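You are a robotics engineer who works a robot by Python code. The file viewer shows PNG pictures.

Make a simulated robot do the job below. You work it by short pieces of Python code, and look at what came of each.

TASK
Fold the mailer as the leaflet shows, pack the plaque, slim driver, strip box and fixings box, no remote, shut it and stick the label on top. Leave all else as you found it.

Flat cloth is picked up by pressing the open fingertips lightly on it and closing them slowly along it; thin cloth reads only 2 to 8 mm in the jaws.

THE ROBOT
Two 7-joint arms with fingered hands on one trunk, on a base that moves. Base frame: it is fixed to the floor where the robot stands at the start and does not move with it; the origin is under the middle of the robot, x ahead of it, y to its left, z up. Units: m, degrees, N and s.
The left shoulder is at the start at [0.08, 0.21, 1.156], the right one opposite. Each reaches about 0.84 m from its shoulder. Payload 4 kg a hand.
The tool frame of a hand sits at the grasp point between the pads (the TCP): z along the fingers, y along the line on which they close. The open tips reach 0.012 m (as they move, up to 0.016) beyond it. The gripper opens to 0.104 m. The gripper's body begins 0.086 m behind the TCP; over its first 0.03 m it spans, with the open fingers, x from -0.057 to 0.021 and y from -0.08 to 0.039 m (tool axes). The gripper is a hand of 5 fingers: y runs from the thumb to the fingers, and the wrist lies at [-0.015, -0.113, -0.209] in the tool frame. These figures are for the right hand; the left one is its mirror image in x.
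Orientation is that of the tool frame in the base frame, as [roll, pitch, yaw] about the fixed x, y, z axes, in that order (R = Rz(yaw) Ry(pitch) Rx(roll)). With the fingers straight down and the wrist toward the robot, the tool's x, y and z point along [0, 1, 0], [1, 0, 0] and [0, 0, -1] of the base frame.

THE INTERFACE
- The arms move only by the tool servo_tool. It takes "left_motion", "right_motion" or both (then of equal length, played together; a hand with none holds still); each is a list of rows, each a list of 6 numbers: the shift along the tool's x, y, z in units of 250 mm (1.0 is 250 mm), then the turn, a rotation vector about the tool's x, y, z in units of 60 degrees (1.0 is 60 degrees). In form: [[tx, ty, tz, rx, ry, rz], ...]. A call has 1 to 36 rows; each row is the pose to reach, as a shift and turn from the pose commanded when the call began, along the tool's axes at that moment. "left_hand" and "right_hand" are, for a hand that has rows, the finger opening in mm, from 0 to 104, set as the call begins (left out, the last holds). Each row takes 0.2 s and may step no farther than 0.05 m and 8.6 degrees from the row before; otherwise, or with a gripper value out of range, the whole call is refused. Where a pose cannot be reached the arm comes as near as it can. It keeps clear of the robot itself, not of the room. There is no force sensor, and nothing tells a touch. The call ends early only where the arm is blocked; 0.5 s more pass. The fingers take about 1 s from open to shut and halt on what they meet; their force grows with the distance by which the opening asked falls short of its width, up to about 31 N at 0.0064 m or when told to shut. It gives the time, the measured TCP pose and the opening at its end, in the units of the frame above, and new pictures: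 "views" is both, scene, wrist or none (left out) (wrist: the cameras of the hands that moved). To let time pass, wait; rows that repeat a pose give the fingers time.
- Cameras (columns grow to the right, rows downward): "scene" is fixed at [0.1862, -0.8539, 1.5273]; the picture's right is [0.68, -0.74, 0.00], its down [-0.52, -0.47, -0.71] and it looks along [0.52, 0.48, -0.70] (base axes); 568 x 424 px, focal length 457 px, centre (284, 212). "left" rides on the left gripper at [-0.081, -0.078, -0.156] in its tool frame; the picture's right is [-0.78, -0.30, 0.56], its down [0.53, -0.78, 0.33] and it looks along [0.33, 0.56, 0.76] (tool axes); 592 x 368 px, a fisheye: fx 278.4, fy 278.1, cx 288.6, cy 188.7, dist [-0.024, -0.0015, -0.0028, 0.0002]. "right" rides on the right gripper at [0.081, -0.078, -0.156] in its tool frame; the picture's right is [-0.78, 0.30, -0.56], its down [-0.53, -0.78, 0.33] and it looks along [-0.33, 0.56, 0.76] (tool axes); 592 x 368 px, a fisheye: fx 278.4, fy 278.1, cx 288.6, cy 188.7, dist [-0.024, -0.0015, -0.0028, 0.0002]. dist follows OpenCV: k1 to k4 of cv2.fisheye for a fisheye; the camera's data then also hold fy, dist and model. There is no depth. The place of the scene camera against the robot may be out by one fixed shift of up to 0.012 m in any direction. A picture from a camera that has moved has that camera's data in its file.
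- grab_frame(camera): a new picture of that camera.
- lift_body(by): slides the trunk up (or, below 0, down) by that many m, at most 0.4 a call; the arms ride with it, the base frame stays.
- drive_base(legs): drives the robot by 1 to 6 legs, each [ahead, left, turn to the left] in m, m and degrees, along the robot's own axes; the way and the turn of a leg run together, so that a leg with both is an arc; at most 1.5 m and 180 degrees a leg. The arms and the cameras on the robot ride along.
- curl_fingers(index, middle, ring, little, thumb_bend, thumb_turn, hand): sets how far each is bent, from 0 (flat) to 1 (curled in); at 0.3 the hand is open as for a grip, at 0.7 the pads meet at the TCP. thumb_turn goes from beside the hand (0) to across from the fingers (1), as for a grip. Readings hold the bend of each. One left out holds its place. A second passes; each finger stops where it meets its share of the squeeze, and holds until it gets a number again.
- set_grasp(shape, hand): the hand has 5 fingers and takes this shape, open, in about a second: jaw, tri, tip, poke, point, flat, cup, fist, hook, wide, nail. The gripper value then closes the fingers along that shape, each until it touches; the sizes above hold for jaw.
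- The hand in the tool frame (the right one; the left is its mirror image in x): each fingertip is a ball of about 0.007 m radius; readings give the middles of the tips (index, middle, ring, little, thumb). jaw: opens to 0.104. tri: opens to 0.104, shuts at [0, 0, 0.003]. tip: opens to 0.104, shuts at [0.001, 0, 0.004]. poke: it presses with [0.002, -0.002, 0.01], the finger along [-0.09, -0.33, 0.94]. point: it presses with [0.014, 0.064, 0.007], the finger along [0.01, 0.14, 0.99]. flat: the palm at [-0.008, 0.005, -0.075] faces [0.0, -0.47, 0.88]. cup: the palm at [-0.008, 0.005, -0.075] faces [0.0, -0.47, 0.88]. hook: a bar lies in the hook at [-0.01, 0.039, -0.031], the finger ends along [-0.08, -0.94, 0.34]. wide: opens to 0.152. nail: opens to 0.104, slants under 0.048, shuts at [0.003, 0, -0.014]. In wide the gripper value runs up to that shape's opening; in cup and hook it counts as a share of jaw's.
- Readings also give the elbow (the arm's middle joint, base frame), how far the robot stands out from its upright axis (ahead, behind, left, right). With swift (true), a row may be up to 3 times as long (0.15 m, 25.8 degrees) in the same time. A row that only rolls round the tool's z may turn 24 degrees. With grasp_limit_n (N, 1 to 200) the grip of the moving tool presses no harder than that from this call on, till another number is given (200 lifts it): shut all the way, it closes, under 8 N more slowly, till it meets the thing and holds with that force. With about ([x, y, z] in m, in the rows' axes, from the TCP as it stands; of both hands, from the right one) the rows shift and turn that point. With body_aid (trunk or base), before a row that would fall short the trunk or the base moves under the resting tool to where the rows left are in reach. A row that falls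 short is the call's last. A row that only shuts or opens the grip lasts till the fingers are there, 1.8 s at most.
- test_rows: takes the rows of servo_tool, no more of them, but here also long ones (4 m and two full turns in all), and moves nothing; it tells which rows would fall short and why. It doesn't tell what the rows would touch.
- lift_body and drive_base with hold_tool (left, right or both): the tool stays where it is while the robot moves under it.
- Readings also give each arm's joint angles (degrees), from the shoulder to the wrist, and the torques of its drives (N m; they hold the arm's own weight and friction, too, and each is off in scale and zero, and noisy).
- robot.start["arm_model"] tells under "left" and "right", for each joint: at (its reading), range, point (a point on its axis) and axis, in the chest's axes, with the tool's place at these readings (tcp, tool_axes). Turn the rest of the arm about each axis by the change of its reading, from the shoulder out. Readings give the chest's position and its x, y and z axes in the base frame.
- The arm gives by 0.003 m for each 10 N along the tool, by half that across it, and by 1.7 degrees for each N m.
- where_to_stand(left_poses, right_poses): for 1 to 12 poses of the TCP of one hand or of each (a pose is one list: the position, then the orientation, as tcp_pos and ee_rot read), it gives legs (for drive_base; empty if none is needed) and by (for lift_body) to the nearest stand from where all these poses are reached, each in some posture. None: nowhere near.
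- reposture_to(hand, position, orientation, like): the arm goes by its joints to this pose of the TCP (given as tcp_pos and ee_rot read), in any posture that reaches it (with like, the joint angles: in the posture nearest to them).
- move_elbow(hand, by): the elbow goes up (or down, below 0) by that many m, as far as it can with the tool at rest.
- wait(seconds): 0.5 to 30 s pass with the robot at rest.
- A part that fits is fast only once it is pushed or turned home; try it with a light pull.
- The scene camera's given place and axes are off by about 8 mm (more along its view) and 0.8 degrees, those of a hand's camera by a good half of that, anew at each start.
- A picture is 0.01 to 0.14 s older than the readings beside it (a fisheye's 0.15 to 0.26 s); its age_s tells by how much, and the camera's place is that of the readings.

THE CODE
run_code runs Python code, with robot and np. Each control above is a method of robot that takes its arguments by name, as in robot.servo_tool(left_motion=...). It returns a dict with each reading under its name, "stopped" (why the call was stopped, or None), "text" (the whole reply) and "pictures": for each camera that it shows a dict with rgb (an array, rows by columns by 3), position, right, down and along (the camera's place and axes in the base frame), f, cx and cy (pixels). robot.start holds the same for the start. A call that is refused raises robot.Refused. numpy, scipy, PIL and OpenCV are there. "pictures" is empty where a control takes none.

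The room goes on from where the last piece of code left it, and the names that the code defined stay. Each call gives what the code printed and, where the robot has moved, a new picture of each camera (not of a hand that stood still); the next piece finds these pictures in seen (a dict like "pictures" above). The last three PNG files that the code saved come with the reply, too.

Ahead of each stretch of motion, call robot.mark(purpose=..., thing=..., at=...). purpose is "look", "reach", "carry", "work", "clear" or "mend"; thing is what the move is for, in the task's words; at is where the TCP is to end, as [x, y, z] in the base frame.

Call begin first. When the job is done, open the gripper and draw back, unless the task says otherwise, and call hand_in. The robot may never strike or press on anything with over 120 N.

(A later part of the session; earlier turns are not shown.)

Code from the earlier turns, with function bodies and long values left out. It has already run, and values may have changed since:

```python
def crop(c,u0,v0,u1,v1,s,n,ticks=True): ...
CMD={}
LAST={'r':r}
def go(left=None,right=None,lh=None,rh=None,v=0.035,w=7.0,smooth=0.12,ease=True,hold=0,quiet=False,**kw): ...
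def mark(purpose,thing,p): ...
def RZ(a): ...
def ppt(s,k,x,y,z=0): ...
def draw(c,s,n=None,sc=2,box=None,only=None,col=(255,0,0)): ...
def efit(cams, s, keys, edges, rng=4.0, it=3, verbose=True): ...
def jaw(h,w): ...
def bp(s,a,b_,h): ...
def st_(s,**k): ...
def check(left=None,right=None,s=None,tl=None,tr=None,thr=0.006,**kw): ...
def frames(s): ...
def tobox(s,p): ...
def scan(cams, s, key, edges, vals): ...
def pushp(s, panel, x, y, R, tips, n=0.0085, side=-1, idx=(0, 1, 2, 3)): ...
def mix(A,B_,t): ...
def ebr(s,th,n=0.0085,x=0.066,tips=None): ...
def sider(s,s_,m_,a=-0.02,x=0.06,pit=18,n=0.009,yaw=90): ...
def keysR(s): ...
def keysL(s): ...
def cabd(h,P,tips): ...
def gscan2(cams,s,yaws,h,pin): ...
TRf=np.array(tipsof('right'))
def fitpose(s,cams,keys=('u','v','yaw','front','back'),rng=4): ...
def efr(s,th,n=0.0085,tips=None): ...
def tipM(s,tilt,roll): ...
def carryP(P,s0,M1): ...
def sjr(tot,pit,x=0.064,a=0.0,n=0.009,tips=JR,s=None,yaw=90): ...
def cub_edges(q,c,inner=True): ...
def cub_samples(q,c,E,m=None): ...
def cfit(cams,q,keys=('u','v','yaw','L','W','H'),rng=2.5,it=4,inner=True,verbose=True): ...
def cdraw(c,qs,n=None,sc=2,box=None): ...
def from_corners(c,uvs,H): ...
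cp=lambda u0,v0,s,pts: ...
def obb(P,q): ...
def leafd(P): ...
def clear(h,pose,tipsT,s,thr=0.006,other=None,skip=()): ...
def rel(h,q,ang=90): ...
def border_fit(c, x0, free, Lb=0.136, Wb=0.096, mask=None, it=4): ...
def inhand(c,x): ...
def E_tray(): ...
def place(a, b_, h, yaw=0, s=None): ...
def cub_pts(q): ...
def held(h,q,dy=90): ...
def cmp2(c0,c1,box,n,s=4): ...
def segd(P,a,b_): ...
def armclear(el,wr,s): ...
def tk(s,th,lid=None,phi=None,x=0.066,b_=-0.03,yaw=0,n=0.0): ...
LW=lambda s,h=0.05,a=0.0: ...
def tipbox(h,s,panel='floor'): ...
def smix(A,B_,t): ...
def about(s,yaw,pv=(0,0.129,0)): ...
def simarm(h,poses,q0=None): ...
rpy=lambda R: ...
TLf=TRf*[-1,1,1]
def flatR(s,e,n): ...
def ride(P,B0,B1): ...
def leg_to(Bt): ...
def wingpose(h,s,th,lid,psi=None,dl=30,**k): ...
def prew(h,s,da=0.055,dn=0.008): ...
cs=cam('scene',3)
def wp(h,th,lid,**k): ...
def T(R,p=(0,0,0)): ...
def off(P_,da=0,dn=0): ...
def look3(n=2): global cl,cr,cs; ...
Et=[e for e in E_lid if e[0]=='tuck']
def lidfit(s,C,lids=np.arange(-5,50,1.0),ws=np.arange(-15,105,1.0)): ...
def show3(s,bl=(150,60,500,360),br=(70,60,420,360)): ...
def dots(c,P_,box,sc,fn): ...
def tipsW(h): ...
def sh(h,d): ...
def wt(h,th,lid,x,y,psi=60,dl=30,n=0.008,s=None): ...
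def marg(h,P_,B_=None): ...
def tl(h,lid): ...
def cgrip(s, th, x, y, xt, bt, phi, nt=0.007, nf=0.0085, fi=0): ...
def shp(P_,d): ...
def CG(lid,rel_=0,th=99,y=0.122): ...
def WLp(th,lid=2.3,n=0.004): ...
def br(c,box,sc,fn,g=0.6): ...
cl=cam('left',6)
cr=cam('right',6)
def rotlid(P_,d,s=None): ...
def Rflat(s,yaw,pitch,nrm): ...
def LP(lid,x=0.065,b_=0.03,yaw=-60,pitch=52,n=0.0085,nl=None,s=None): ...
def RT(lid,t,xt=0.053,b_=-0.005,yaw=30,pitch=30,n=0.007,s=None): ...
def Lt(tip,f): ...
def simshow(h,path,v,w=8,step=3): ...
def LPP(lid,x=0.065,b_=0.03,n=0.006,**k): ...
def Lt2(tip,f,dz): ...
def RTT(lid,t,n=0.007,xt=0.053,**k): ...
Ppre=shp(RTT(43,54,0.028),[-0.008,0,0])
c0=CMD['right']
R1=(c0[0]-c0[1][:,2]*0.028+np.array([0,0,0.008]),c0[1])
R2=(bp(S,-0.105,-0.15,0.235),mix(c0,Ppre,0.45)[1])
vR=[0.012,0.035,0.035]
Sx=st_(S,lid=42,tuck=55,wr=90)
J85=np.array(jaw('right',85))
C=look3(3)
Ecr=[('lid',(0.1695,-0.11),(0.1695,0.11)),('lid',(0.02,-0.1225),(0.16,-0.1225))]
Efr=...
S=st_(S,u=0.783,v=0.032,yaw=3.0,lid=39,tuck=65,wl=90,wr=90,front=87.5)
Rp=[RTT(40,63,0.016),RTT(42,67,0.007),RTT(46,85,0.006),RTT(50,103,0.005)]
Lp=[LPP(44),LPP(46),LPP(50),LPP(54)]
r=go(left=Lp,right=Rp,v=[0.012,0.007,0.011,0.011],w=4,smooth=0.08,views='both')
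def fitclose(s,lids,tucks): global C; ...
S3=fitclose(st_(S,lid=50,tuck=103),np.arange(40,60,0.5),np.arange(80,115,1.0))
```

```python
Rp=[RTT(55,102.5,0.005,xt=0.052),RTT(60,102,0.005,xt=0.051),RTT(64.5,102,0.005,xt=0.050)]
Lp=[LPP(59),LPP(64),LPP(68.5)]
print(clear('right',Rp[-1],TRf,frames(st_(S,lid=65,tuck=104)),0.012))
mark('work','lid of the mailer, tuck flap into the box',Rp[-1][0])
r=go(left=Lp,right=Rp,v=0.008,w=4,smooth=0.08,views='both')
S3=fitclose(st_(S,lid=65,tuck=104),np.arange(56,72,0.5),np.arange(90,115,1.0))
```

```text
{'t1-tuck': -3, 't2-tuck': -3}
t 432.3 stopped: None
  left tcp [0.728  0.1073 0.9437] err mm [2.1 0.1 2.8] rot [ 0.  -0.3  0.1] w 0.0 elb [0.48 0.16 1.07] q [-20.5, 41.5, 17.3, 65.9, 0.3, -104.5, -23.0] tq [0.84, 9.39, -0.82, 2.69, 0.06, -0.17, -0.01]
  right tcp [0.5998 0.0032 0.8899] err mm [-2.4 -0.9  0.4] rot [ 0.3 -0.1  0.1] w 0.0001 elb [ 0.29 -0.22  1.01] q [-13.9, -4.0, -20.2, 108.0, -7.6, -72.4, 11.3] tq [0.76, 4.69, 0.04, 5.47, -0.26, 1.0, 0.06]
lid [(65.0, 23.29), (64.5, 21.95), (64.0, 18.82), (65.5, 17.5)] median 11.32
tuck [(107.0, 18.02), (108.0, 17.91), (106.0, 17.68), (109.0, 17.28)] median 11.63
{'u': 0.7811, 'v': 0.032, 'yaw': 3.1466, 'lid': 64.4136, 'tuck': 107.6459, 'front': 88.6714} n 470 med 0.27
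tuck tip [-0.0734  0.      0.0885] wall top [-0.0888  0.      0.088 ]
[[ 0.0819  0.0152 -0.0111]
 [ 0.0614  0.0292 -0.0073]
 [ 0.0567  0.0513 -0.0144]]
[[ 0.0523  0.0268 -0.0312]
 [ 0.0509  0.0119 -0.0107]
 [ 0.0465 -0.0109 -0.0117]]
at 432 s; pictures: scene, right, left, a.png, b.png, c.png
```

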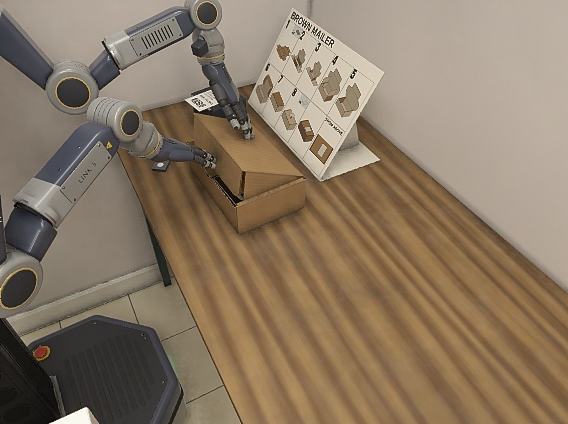

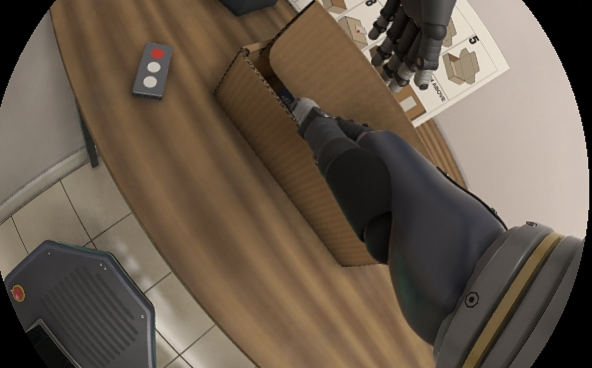

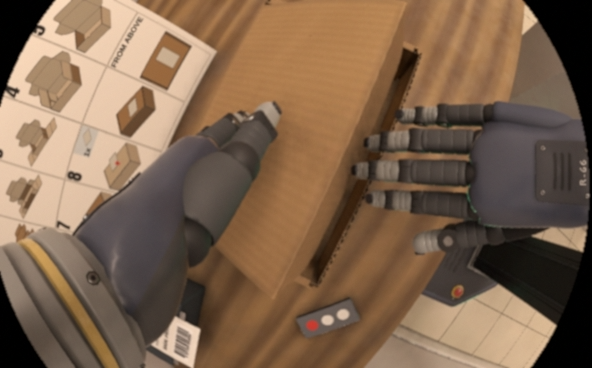

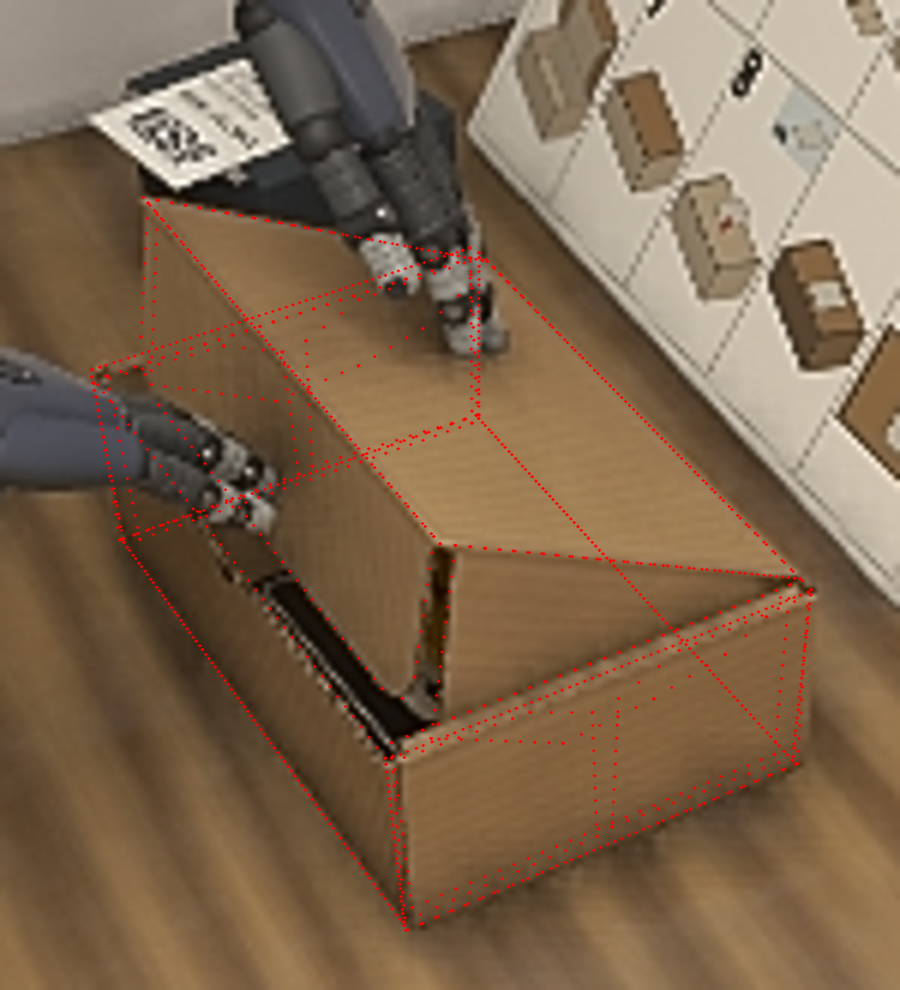

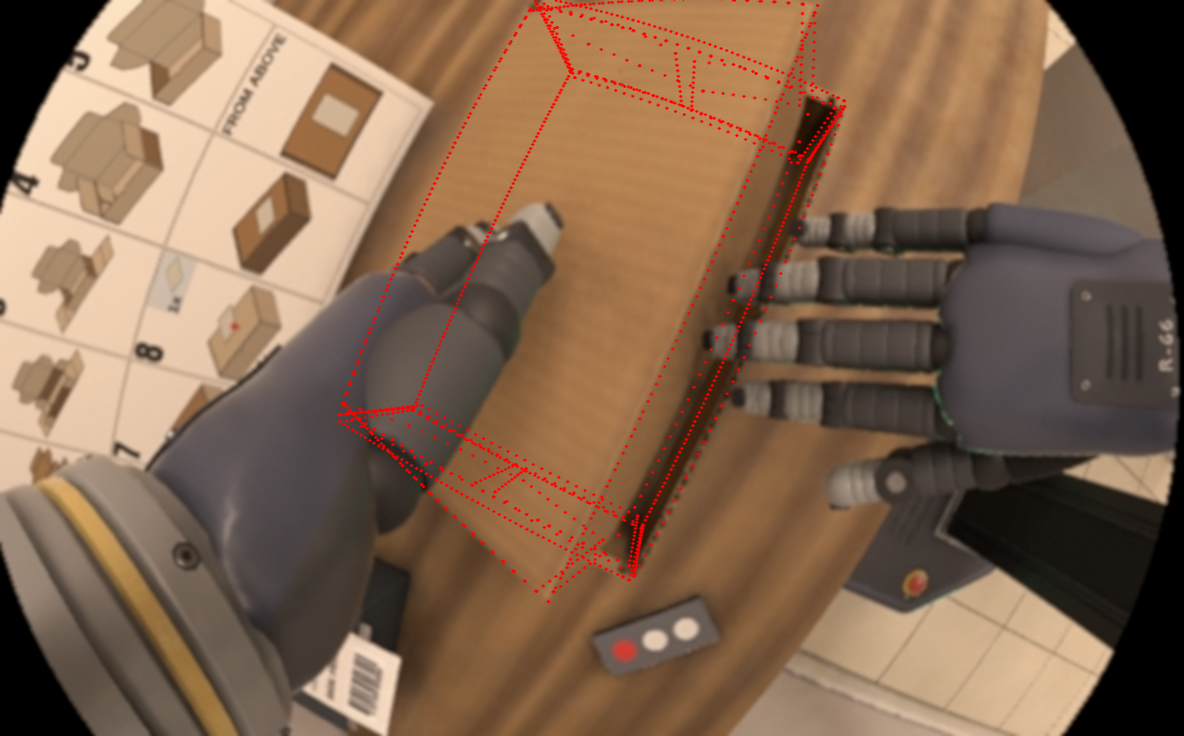

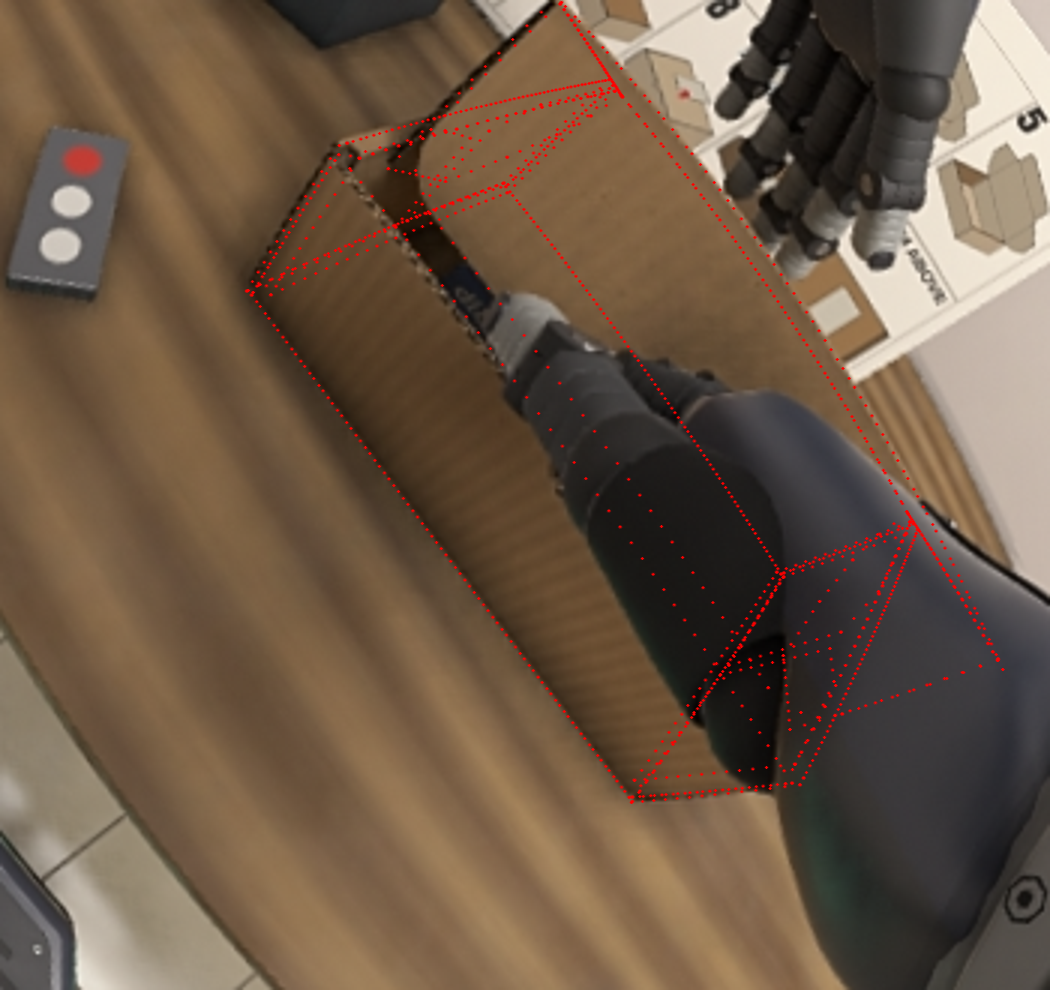

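```python
Rp=[RTT(67.5,100,0.005,xt=0.043),RTT(70.5,97,0.005,xt=0.034)]
Lp=[LPP(72.5),LPP(76)]
print(clear('right',Rp[-1],TRf,frames(st_(S,lid=71,tuck=102,front=88.5)),0.012),np.round(tobox(S,Rp[-1][0]+Rp[-1][1]@TRf[1]),4),np.round(tobox(S,CMD['right'][0]+CMD['right'][1]@TRf[1]),4))
mark('work','lid of the mailer, tuck flap into the box',Rp[-1][0])
r=go(left=Lp,right=Rp,v=0.004,w=3,smooth=0.08,views='both')
S3=fitclose(st_(S,lid=71,tuck=102,front=88.5),np.arange(62,78,0.5),np.arange(90,115,1.0))
```

```text
{'t1-tuck': -1, 't2-tuck': -2} [-0.0809  0.0111  0.1166] [-0.0784  0.0109  0.1176]
t 433.6 stopped: None
  left tcp [0.7272 0.1118 0.9364] err mm [ 2.6 -1.8  4.6] rot [-0.6 -1.2  0.3] w 0.0 elb [0.47 0.16 1.07] q [-20.5, 39.4, 15.4, 68.1, 0.0, -102.7, -27.5] tq [-0.13, 7.37, -1.26, 1.33, -0.06, -0.44, -0.12]
  right tcp [0.5967 0.0029 0.8864] err mm [-3.  -1.3 -2.1] rot [0.1 0.4 0.2] w 0.0001 elb [ 0.29 -0.22  1.02] q [-13.9, -4.2, -20.2, 107.8, -7.5, -72.6, 11.3] tq [1.06, 6.05, 0.05, 6.46, -0.57, 1.45, 0.12]
lid [(68.5, 23.55), (68.0, 21.74), (67.5, 19.17), (69.0, 18.45)] median 10.21
tuck [(103.0, 16.42), (102.0, 16.08), (104.0, 15.64), (105.0, 14.99)] median 12.59
{'u': 0.7812, 'v': 0.0314, 'yaw': 3.4796, 'lid': 68.0358, 'tuck': 103.8983, 'front': 88.5124} n 474 med 0.28
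tuck tip [-0.0783 -0.      0.079 ] wall top [-0.0891  0.      0.088 ]
[[ 0.0833  0.0147 -0.0097]
 [ 0.0618  0.0274 -0.0067]
 [ 0.0555  0.0486 -0.0152]]
[[ 0.0468  0.028  -0.0303]
 [ 0.0463  0.0117 -0.0109]
 [ 0.0411 -0.0098 -0.0109]]
at 434 s; pictures: scene, right, left, a.png, b.png, c.png
```

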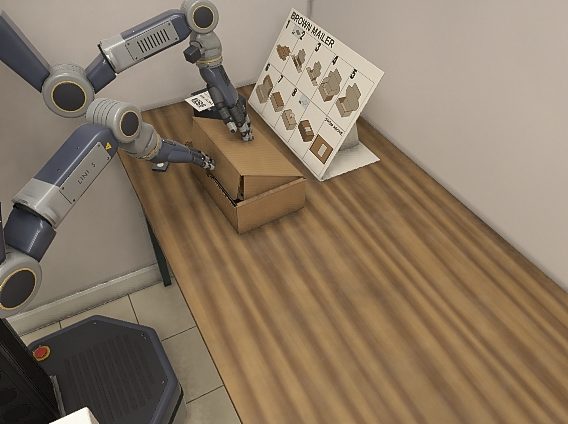

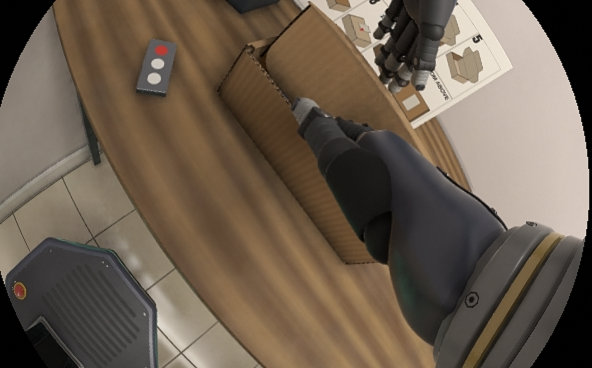

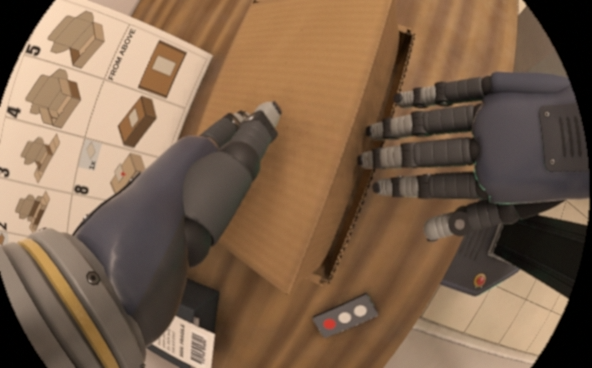

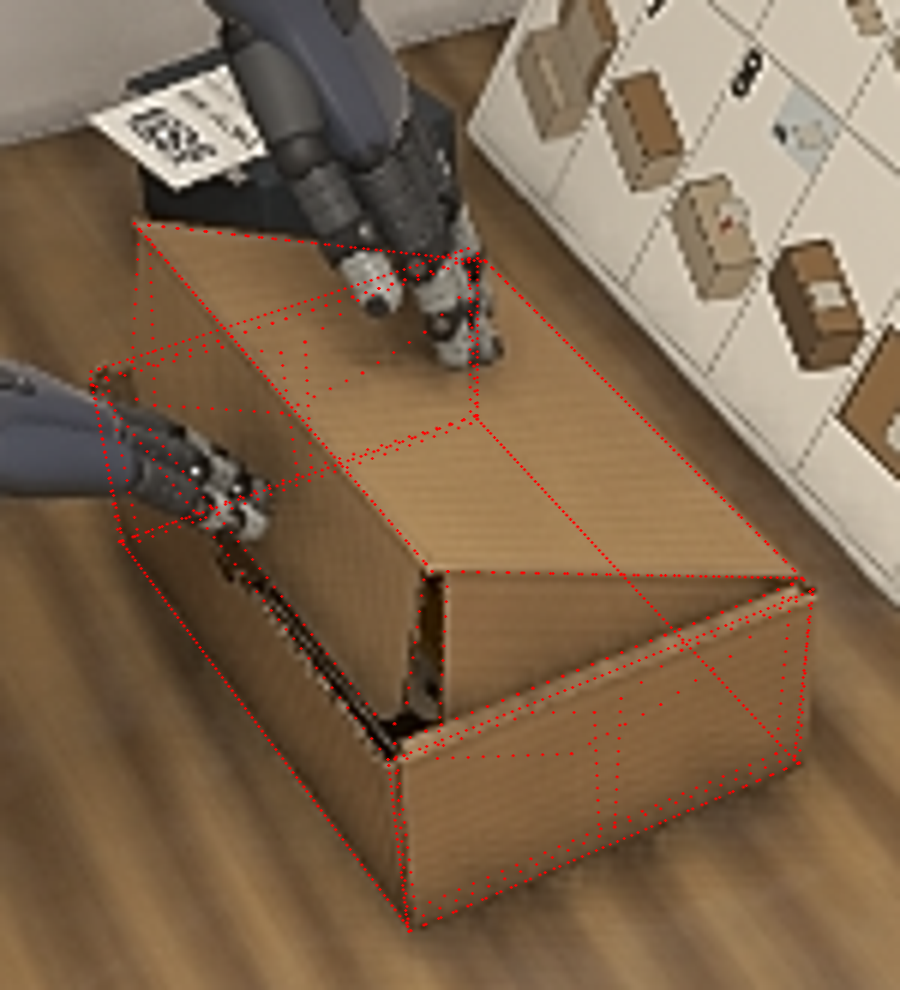

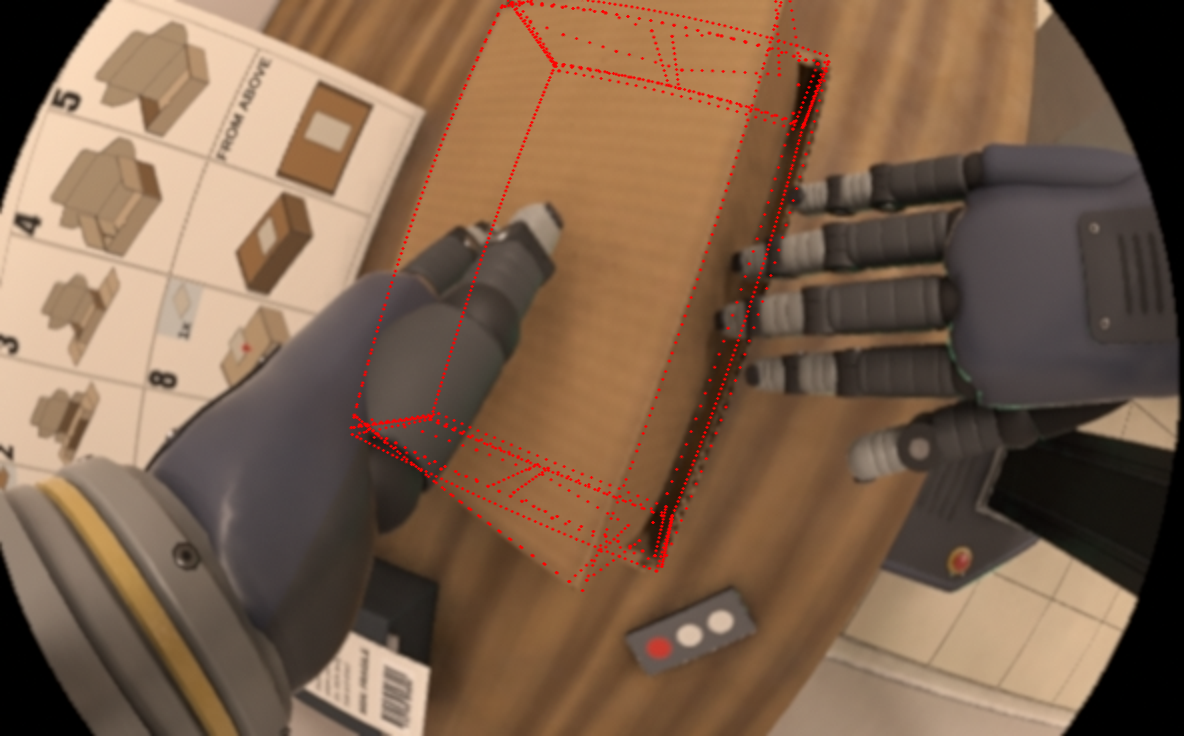

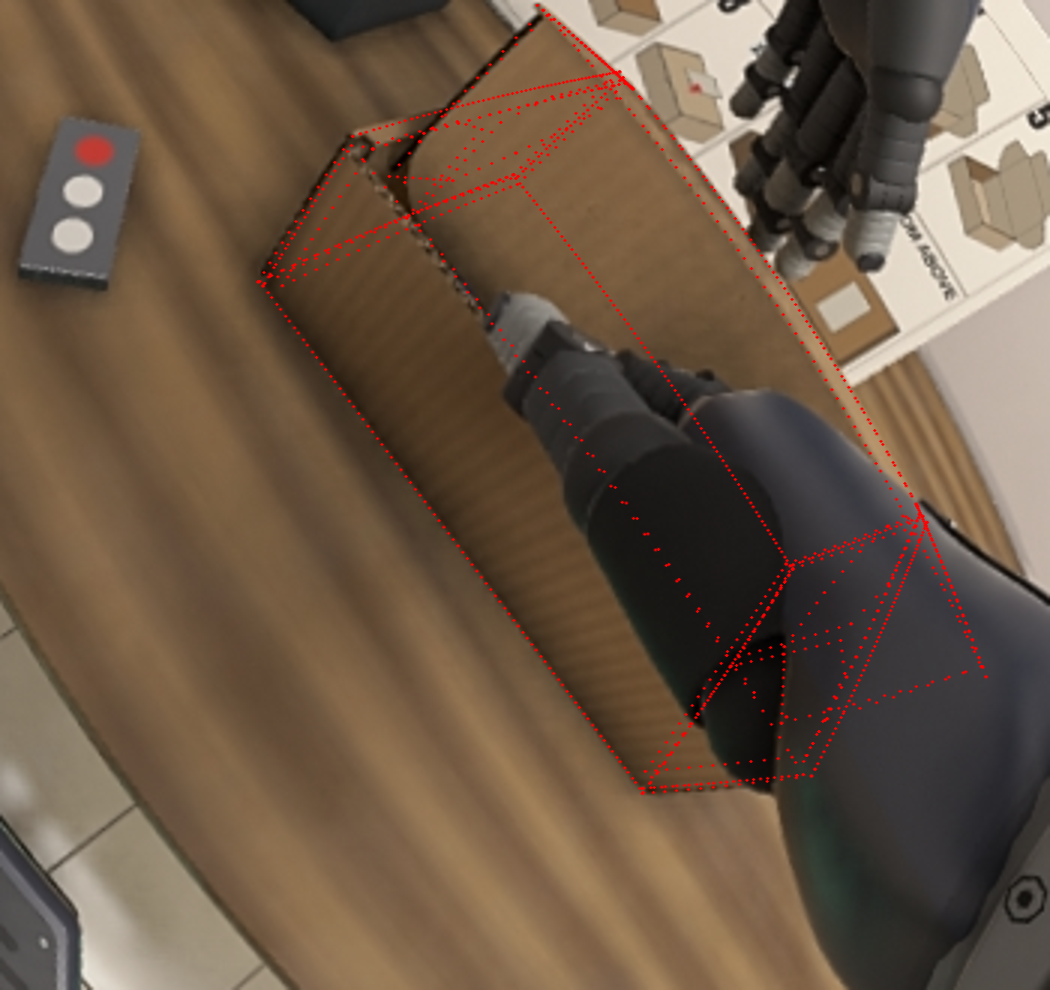

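```python
S=st_(S,u=0.782,v=0.0315,yaw=3.2,front=88.5,lid=72,tuck=97)
def RL(lid,x=0.148,b_=-0.05,n=0.0085,yaw=22,pitch=33,s=None):
    s=s or S; return pushp(st_(s,lid=lid),'lid',x,b_,Rflat(s,yaw,pitch,[0,0,-1]),TRf,n)
Rp=[shp(CMD['right'],[-0.014,-0.003,0.003]),shp(CMD['right'],[-0.022,-0.03,0.04]),RL(74,x=0.165,n=0.022),RL(75,x=0.15,n=0.014)]
Lp=[LPP(77),LPP(79),LPP(80),LPP(80.2)]
vR=[0.007,0.02,0.02,0.012]
check(Lp,Rp,st_(S,lid=73,tuck=97),v=vR,w=5,thr=0.012)
mark('reach','lid of the mailer',Rp[-1][0])
r=go(left=Lp,right=Rp,v=vR,w=5,views='both')
S3=fitclose(st_(S,lid=74,tuck=97),np.arange(66,82,0.5),np.arange(85,105,1.0)); print(tipbox('right',S3,'lid'))
```

```text
left 10 {'t0-lid': (-7, 7), 't1-lid': (-8, 3), 't2-lid': (-2, 8)}
right 10 {'t1-tuck': (-1, 0), 't2-tuck': (-1, 0), 't1-lid': (-1, 9), 't2-lid': (5, 9), 't0-lid': (-4, 9), 't0-tuck': (0, 8), 't3-lid': (12, 9)}
10 rows: every row is in reach
left fingertips at the last pose, as now bent (base frame): [[0.765, -0.214, 0.902], [0.786, -0.208, 0.89], [0.802, -0.191, 0.896], [0.814, -0.168, 0.917], [0.731, -0.209, 0.942]]
right fingertips at the last pose, as now bent (base frame): [[0.679, -0.247, 0.929], [0.693, -0.267, 0.926], [0.687, -0.289, 0.931], [0.668, -0.313, 0.943], [0.642, -0.222, 0.958]]
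t 436.1 stopped: None
  left tcp [0.7256 0.1147 0.9296] err mm [ 1.8 -2.5  3.2] rot [-0.5 -1.1  0.5] w 0.0962 elb [0.46 0.16 1.06] q [-20.6, 38.1, 13.9, 69.2, -0.6, -101.6, -30.1] tq [-0.13, 7.13, -0.98, 2.25, 0.02, -0.66, -0.16]
  right tcp [ 0.6418 -0.0613  0.9157] err mm [ 0.3 -0.8 -0. ] rot [ 0.2  0.1 -0.3] w 0.0001 elb [ 0.3  -0.21  1.01] q [-6.5, -0.7, -10.9, 110.8, 2.8, -78.1, -4.9] tq [0.61, 4.02, -0.2, 5.95, -0.04, 0.89, 0.03]
lid [(74.5, 15.58), (74.0, 14.6), (73.5, 13.65), (73.0, 12.27)] median 8.94
tuck [(103.0, 15.13), (104.0, 14.83), (102.0, 13.84), (101.0, 12.57)] median 9.15
{'u': 0.7803, 'v': 0.0322, 'yaw': 3.3083, 'lid': 73.9859, 'tuck': 104.6289, 'front': 88.1532} n 450 med 0.48
tuck tip [-0.0755  0.      0.0614] wall top [-0.0896  0.      0.088 ]
[[ 0.0833  0.014  -0.0104]
 [ 0.0616  0.026  -0.0063]
 [ 0.0539  0.0465 -0.0152]]
[[-0.006  -0.0403  0.0105]
 [-0.0052 -0.0566  0.0299]
 [-0.0101 -0.0785  0.0305]]
[[ 0.1608 -0.0403 -0.0085]
 [ 0.1419 -0.0566 -0.0125]
 [ 0.1425 -0.0785 -0.0174]
 [ 0.1591 -0.1075 -0.0243]
 [ 0.2109 -0.0258 -0.0228]]
at 436 s; pictures: scene, right, left, a.png, b.png, c.png
```

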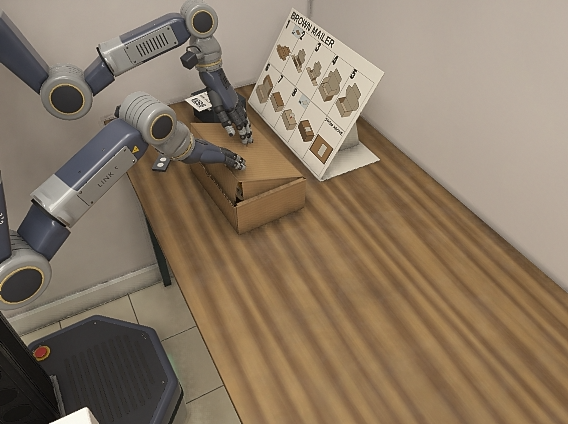

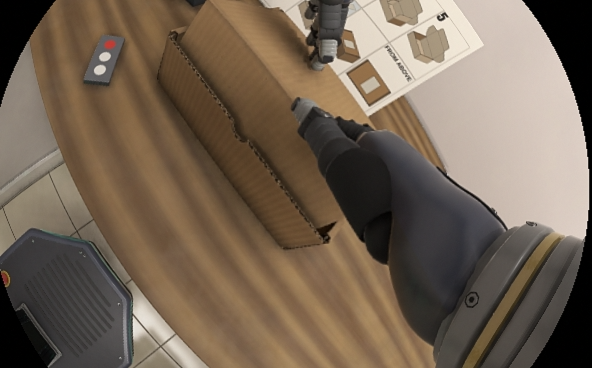

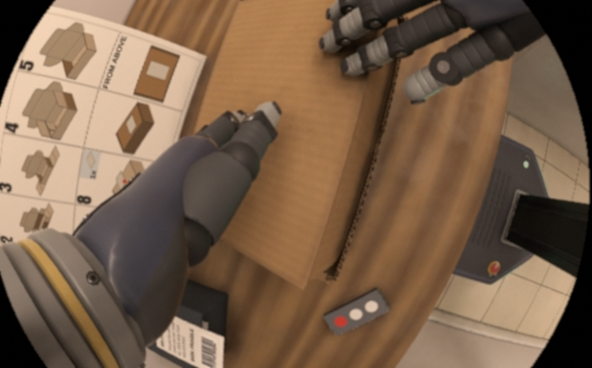

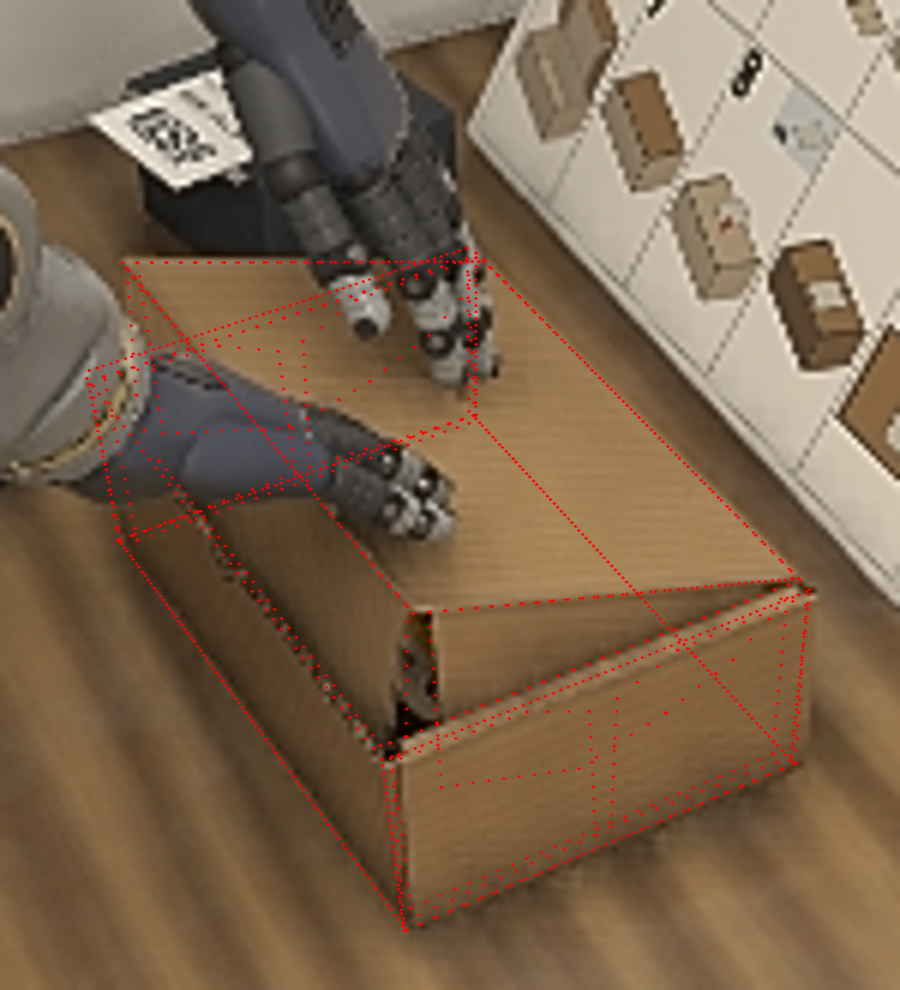

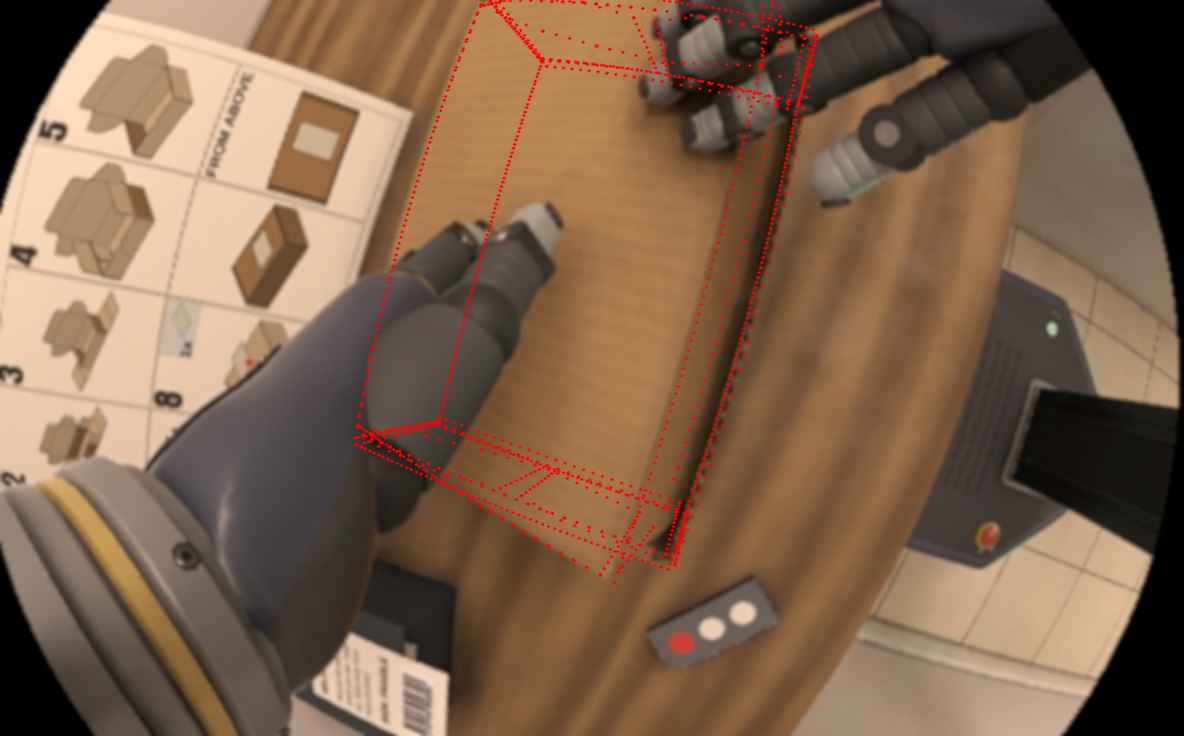

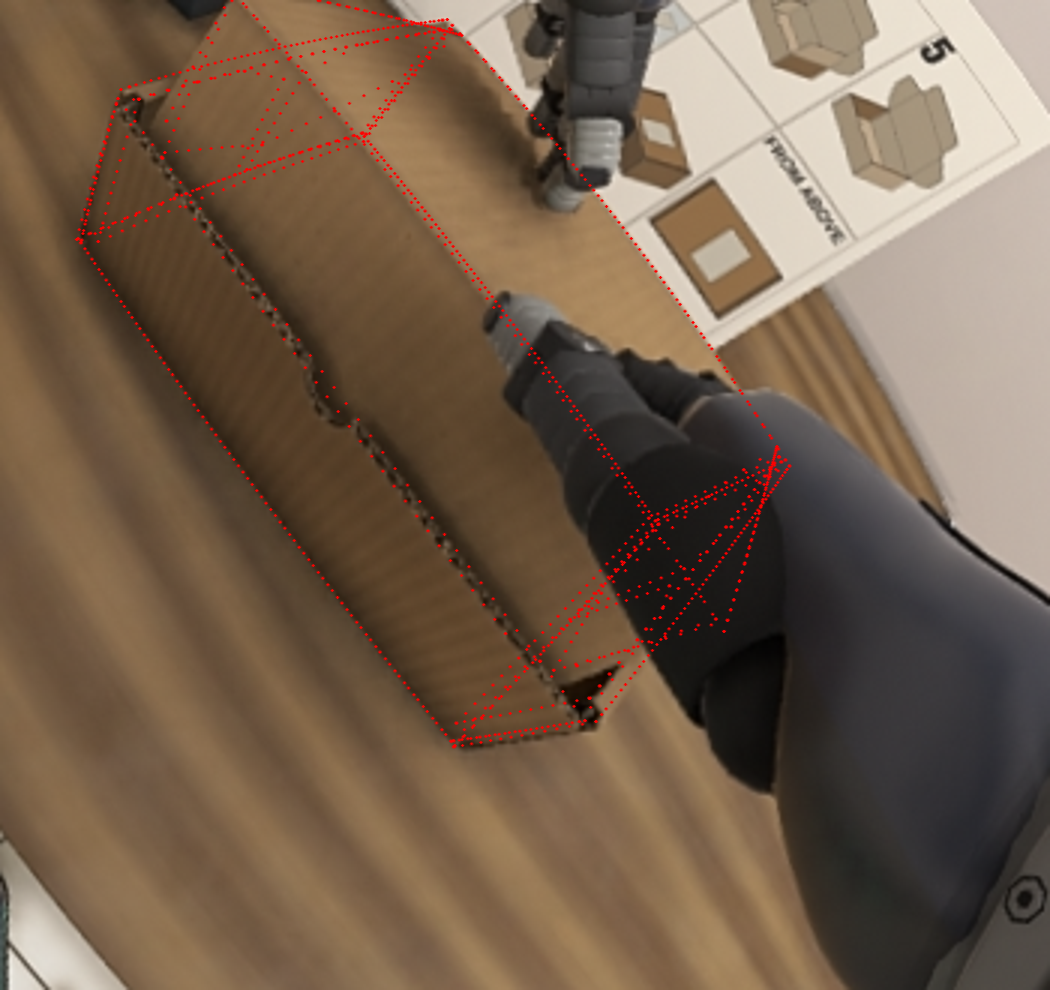

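```python
Rp=[RL(76,x=0.148,n=0.008),RL(83,x=0.147,n=0.0075),RL(89,x=0.146,n=0.007)]
Lp=[LPP(80.5),LPP(82),LPP(82,n=0.012)]
print(clear('right',Rp[-1],TRf,frames(st_(S,lid=89,tuck=90)),0.012,other=('left',Lp[-1],TLf)))
mark('work','lid of the mailer, shut',Rp[-1][0])
r=go(left=Lp,right=Rp,v=[0.006,0.008,0.005],w=3,smooth=0.08,views='both')
C=look3(3); S3=st_(S,lid=88,tuck=90)
Ecl=[('lid',(0.1695,-0.12),(0.1695,-0.09)),('lid',(0.02,-0.1225),(0.165,-0.1225))]
S3['lid']=scan([cs],S3,'lid',Ecl,np.arange(80,93,0.5))
crop(cs,170,100,320,245,7,'a.png'); draw(cs,S3,'b.png',6,(170,100,320,245),only=('lid','front','sr','mr')); crop(cr,130,0,400,270,4,'c.png'); print(tipbox('right',S3,'floor'))
```

```text
{'t0-lid': 3, 't1-lid': -2, 't2-lid': 3, 't0-tuck': 7}
t 438.2 stopped: None
  left tcp [0.7273 0.1175 0.9312] err mm [ 1.9 -1.8  1.2] rot [ 0.  -0.1 -0. ] w 0.0002 elb [0.46 0.16 1.06] q [-20.3, 38.4, 13.0, 68.7, -1.2, -102.3, -31.6] tq [0.54, 10.11, -0.83, 3.87, 0.25, 0.14, -0.06]
  right tcp [ 0.6299 -0.0563  0.8758] err mm [-0.3 -0.5  0.7] rot [ 0.1 -0.2 -0.2] w 0.0001 elb [ 0.28 -0.22  1.01] q [-7.1, -5.7, -11.5, 106.8, 1.2, -68.8, -4.2] tq [-0.38, 3.03, -0.9, 5.2, 0.24, 0.3, -0.01]
lid [(89.0, 14.83), (89.5, 14.64), (88.5, 14.39), (92.5, 13.91)] median 9.92
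[[-0.0705 -0.0317  0.1107]
 [-0.0518 -0.0484  0.1057]
 [-0.0521 -0.0719  0.1098]
 [-0.0681 -0.1019  0.1198]
 [-0.1156 -0.0194  0.1362]]
at 438 s; pictures: scene, right, left, a.png, b.png, c.png
```

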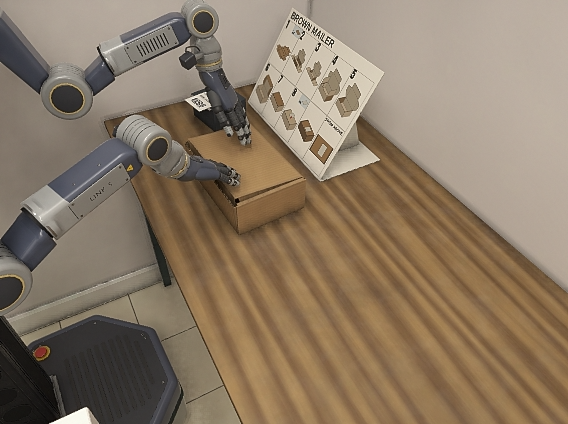

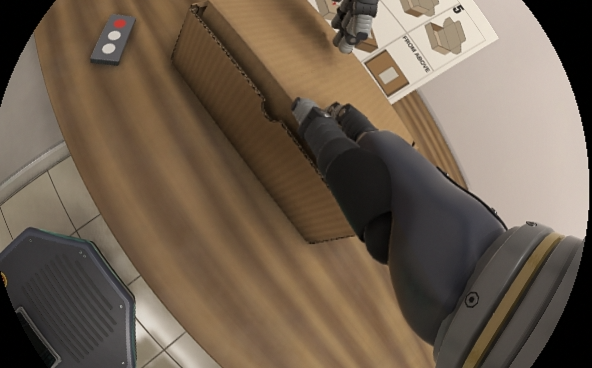

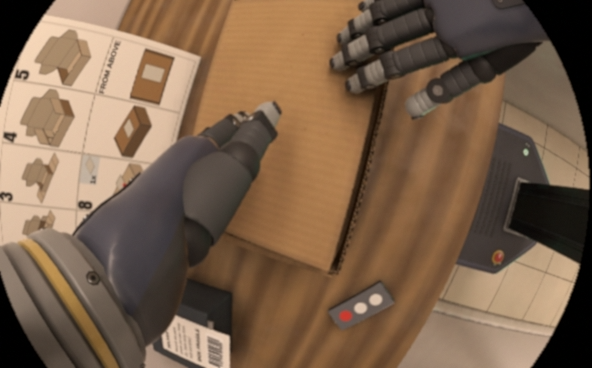

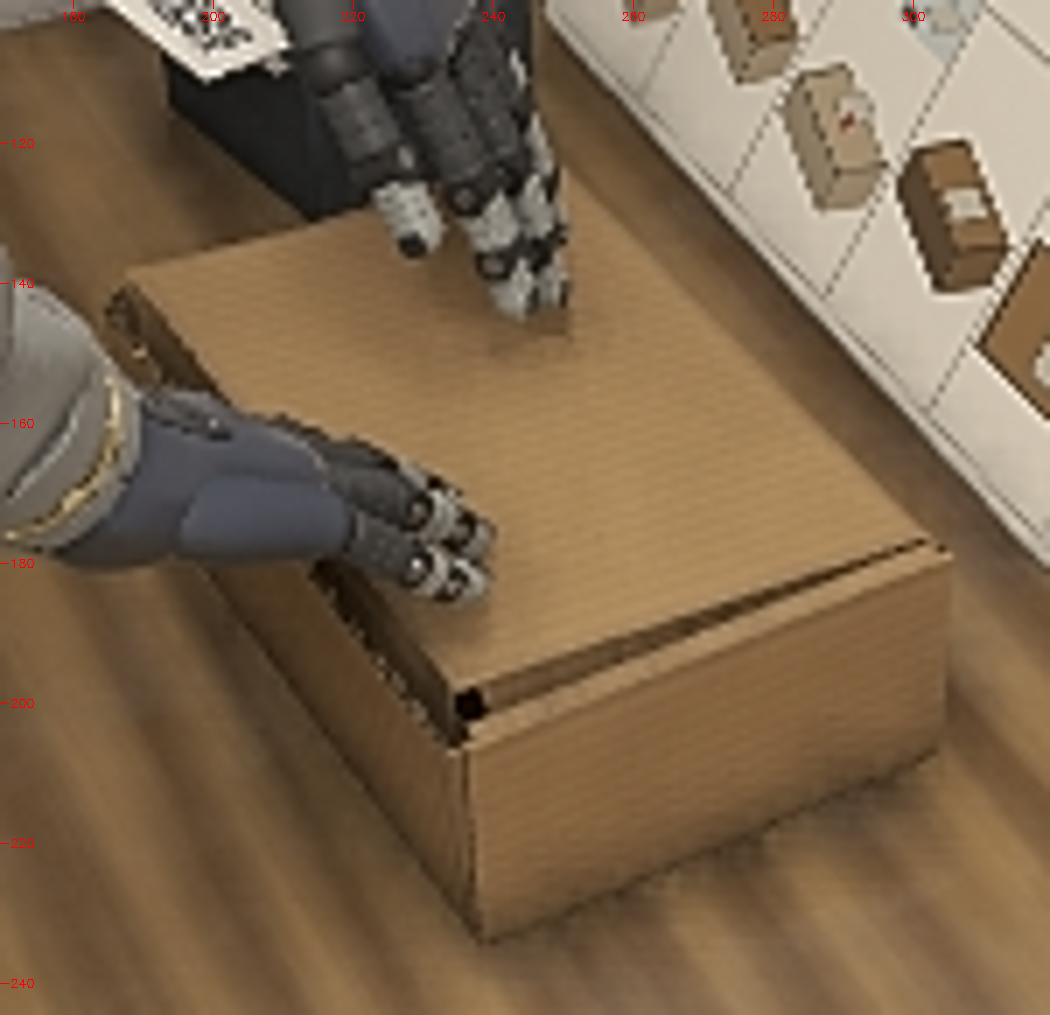

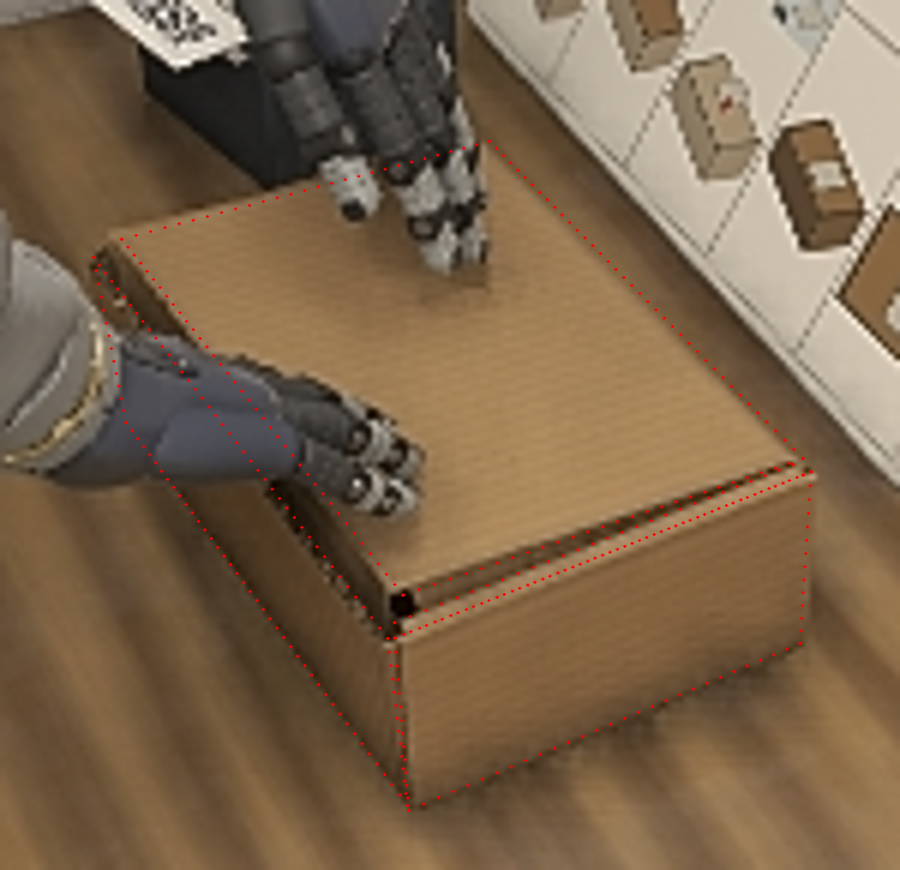

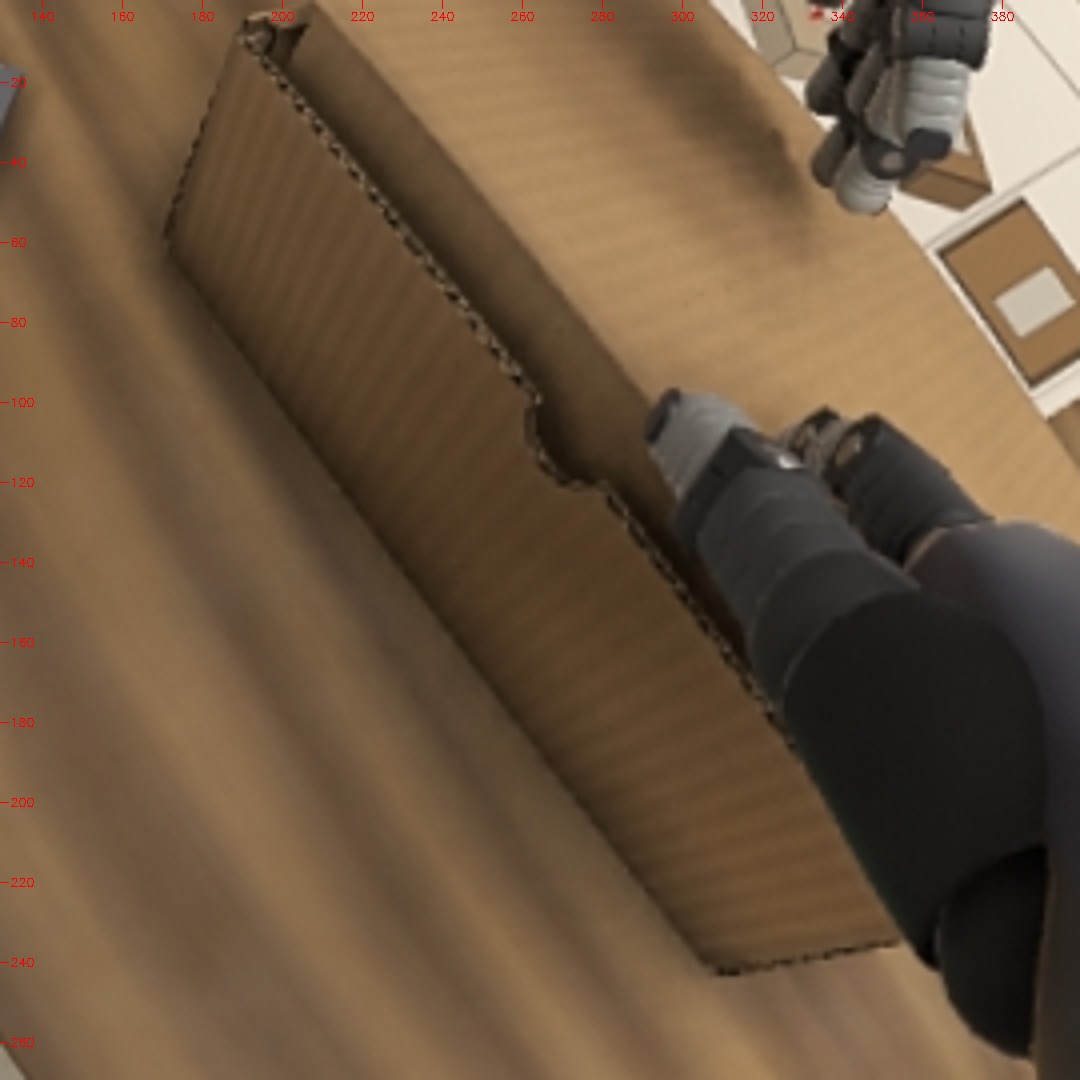

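```python
Rp=[RL(94,x=0.146,n=0.0065)]
mark('work','lid of the mailer, shut',Rp[-1][0])
r=go(right=Rp,v=0.004,w=3,views='both')
C=look3(3); 
crop(cs,170,100,320,245,7,'a.png'); crop(cl,190,0,440,300,4,'b.png'); crop(cr,130,0,400,270,4,'c.png'); print(tipbox('right',S3,'floor'))
```

```text
t 439.7 stopped: None
  left tcp [0.7273 0.1174 0.9312] err mm [ 1.9 -1.9  1.2] rot [ 0.  -0.1 -0. ] w 0.0002 elb [0.46 0.16 1.06] q [-20.3, 38.4, 13.0, 68.7, -1.2, -102.3, -31.6] tq [0.42, 10.16, -0.95, 3.52, 0.23, 0.16, -0.06]
  right tcp [ 0.6282 -0.0556  0.8632] err mm [-0.3 -0.7  1.2] rot [ 0.2 -0.2 -0.3] w 0.0001 elb [ 0.27 -0.22  1.02] q [-7.3, -6.5, -11.6, 105.0, 1.0, -66.1, -4.2] tq [0.52, 2.39, -0.09, 5.57, 0.18, 0.43, -0.04]
[[-0.0721 -0.0311  0.0982]
 [-0.0561 -0.049   0.0913]
 [-0.0538 -0.0713  0.0973]
 [-0.068  -0.1013  0.1079]
 [-0.1173 -0.0188  0.1238]]
at 440 s; pictures: scene, right, a.png, b.png, c.png
```

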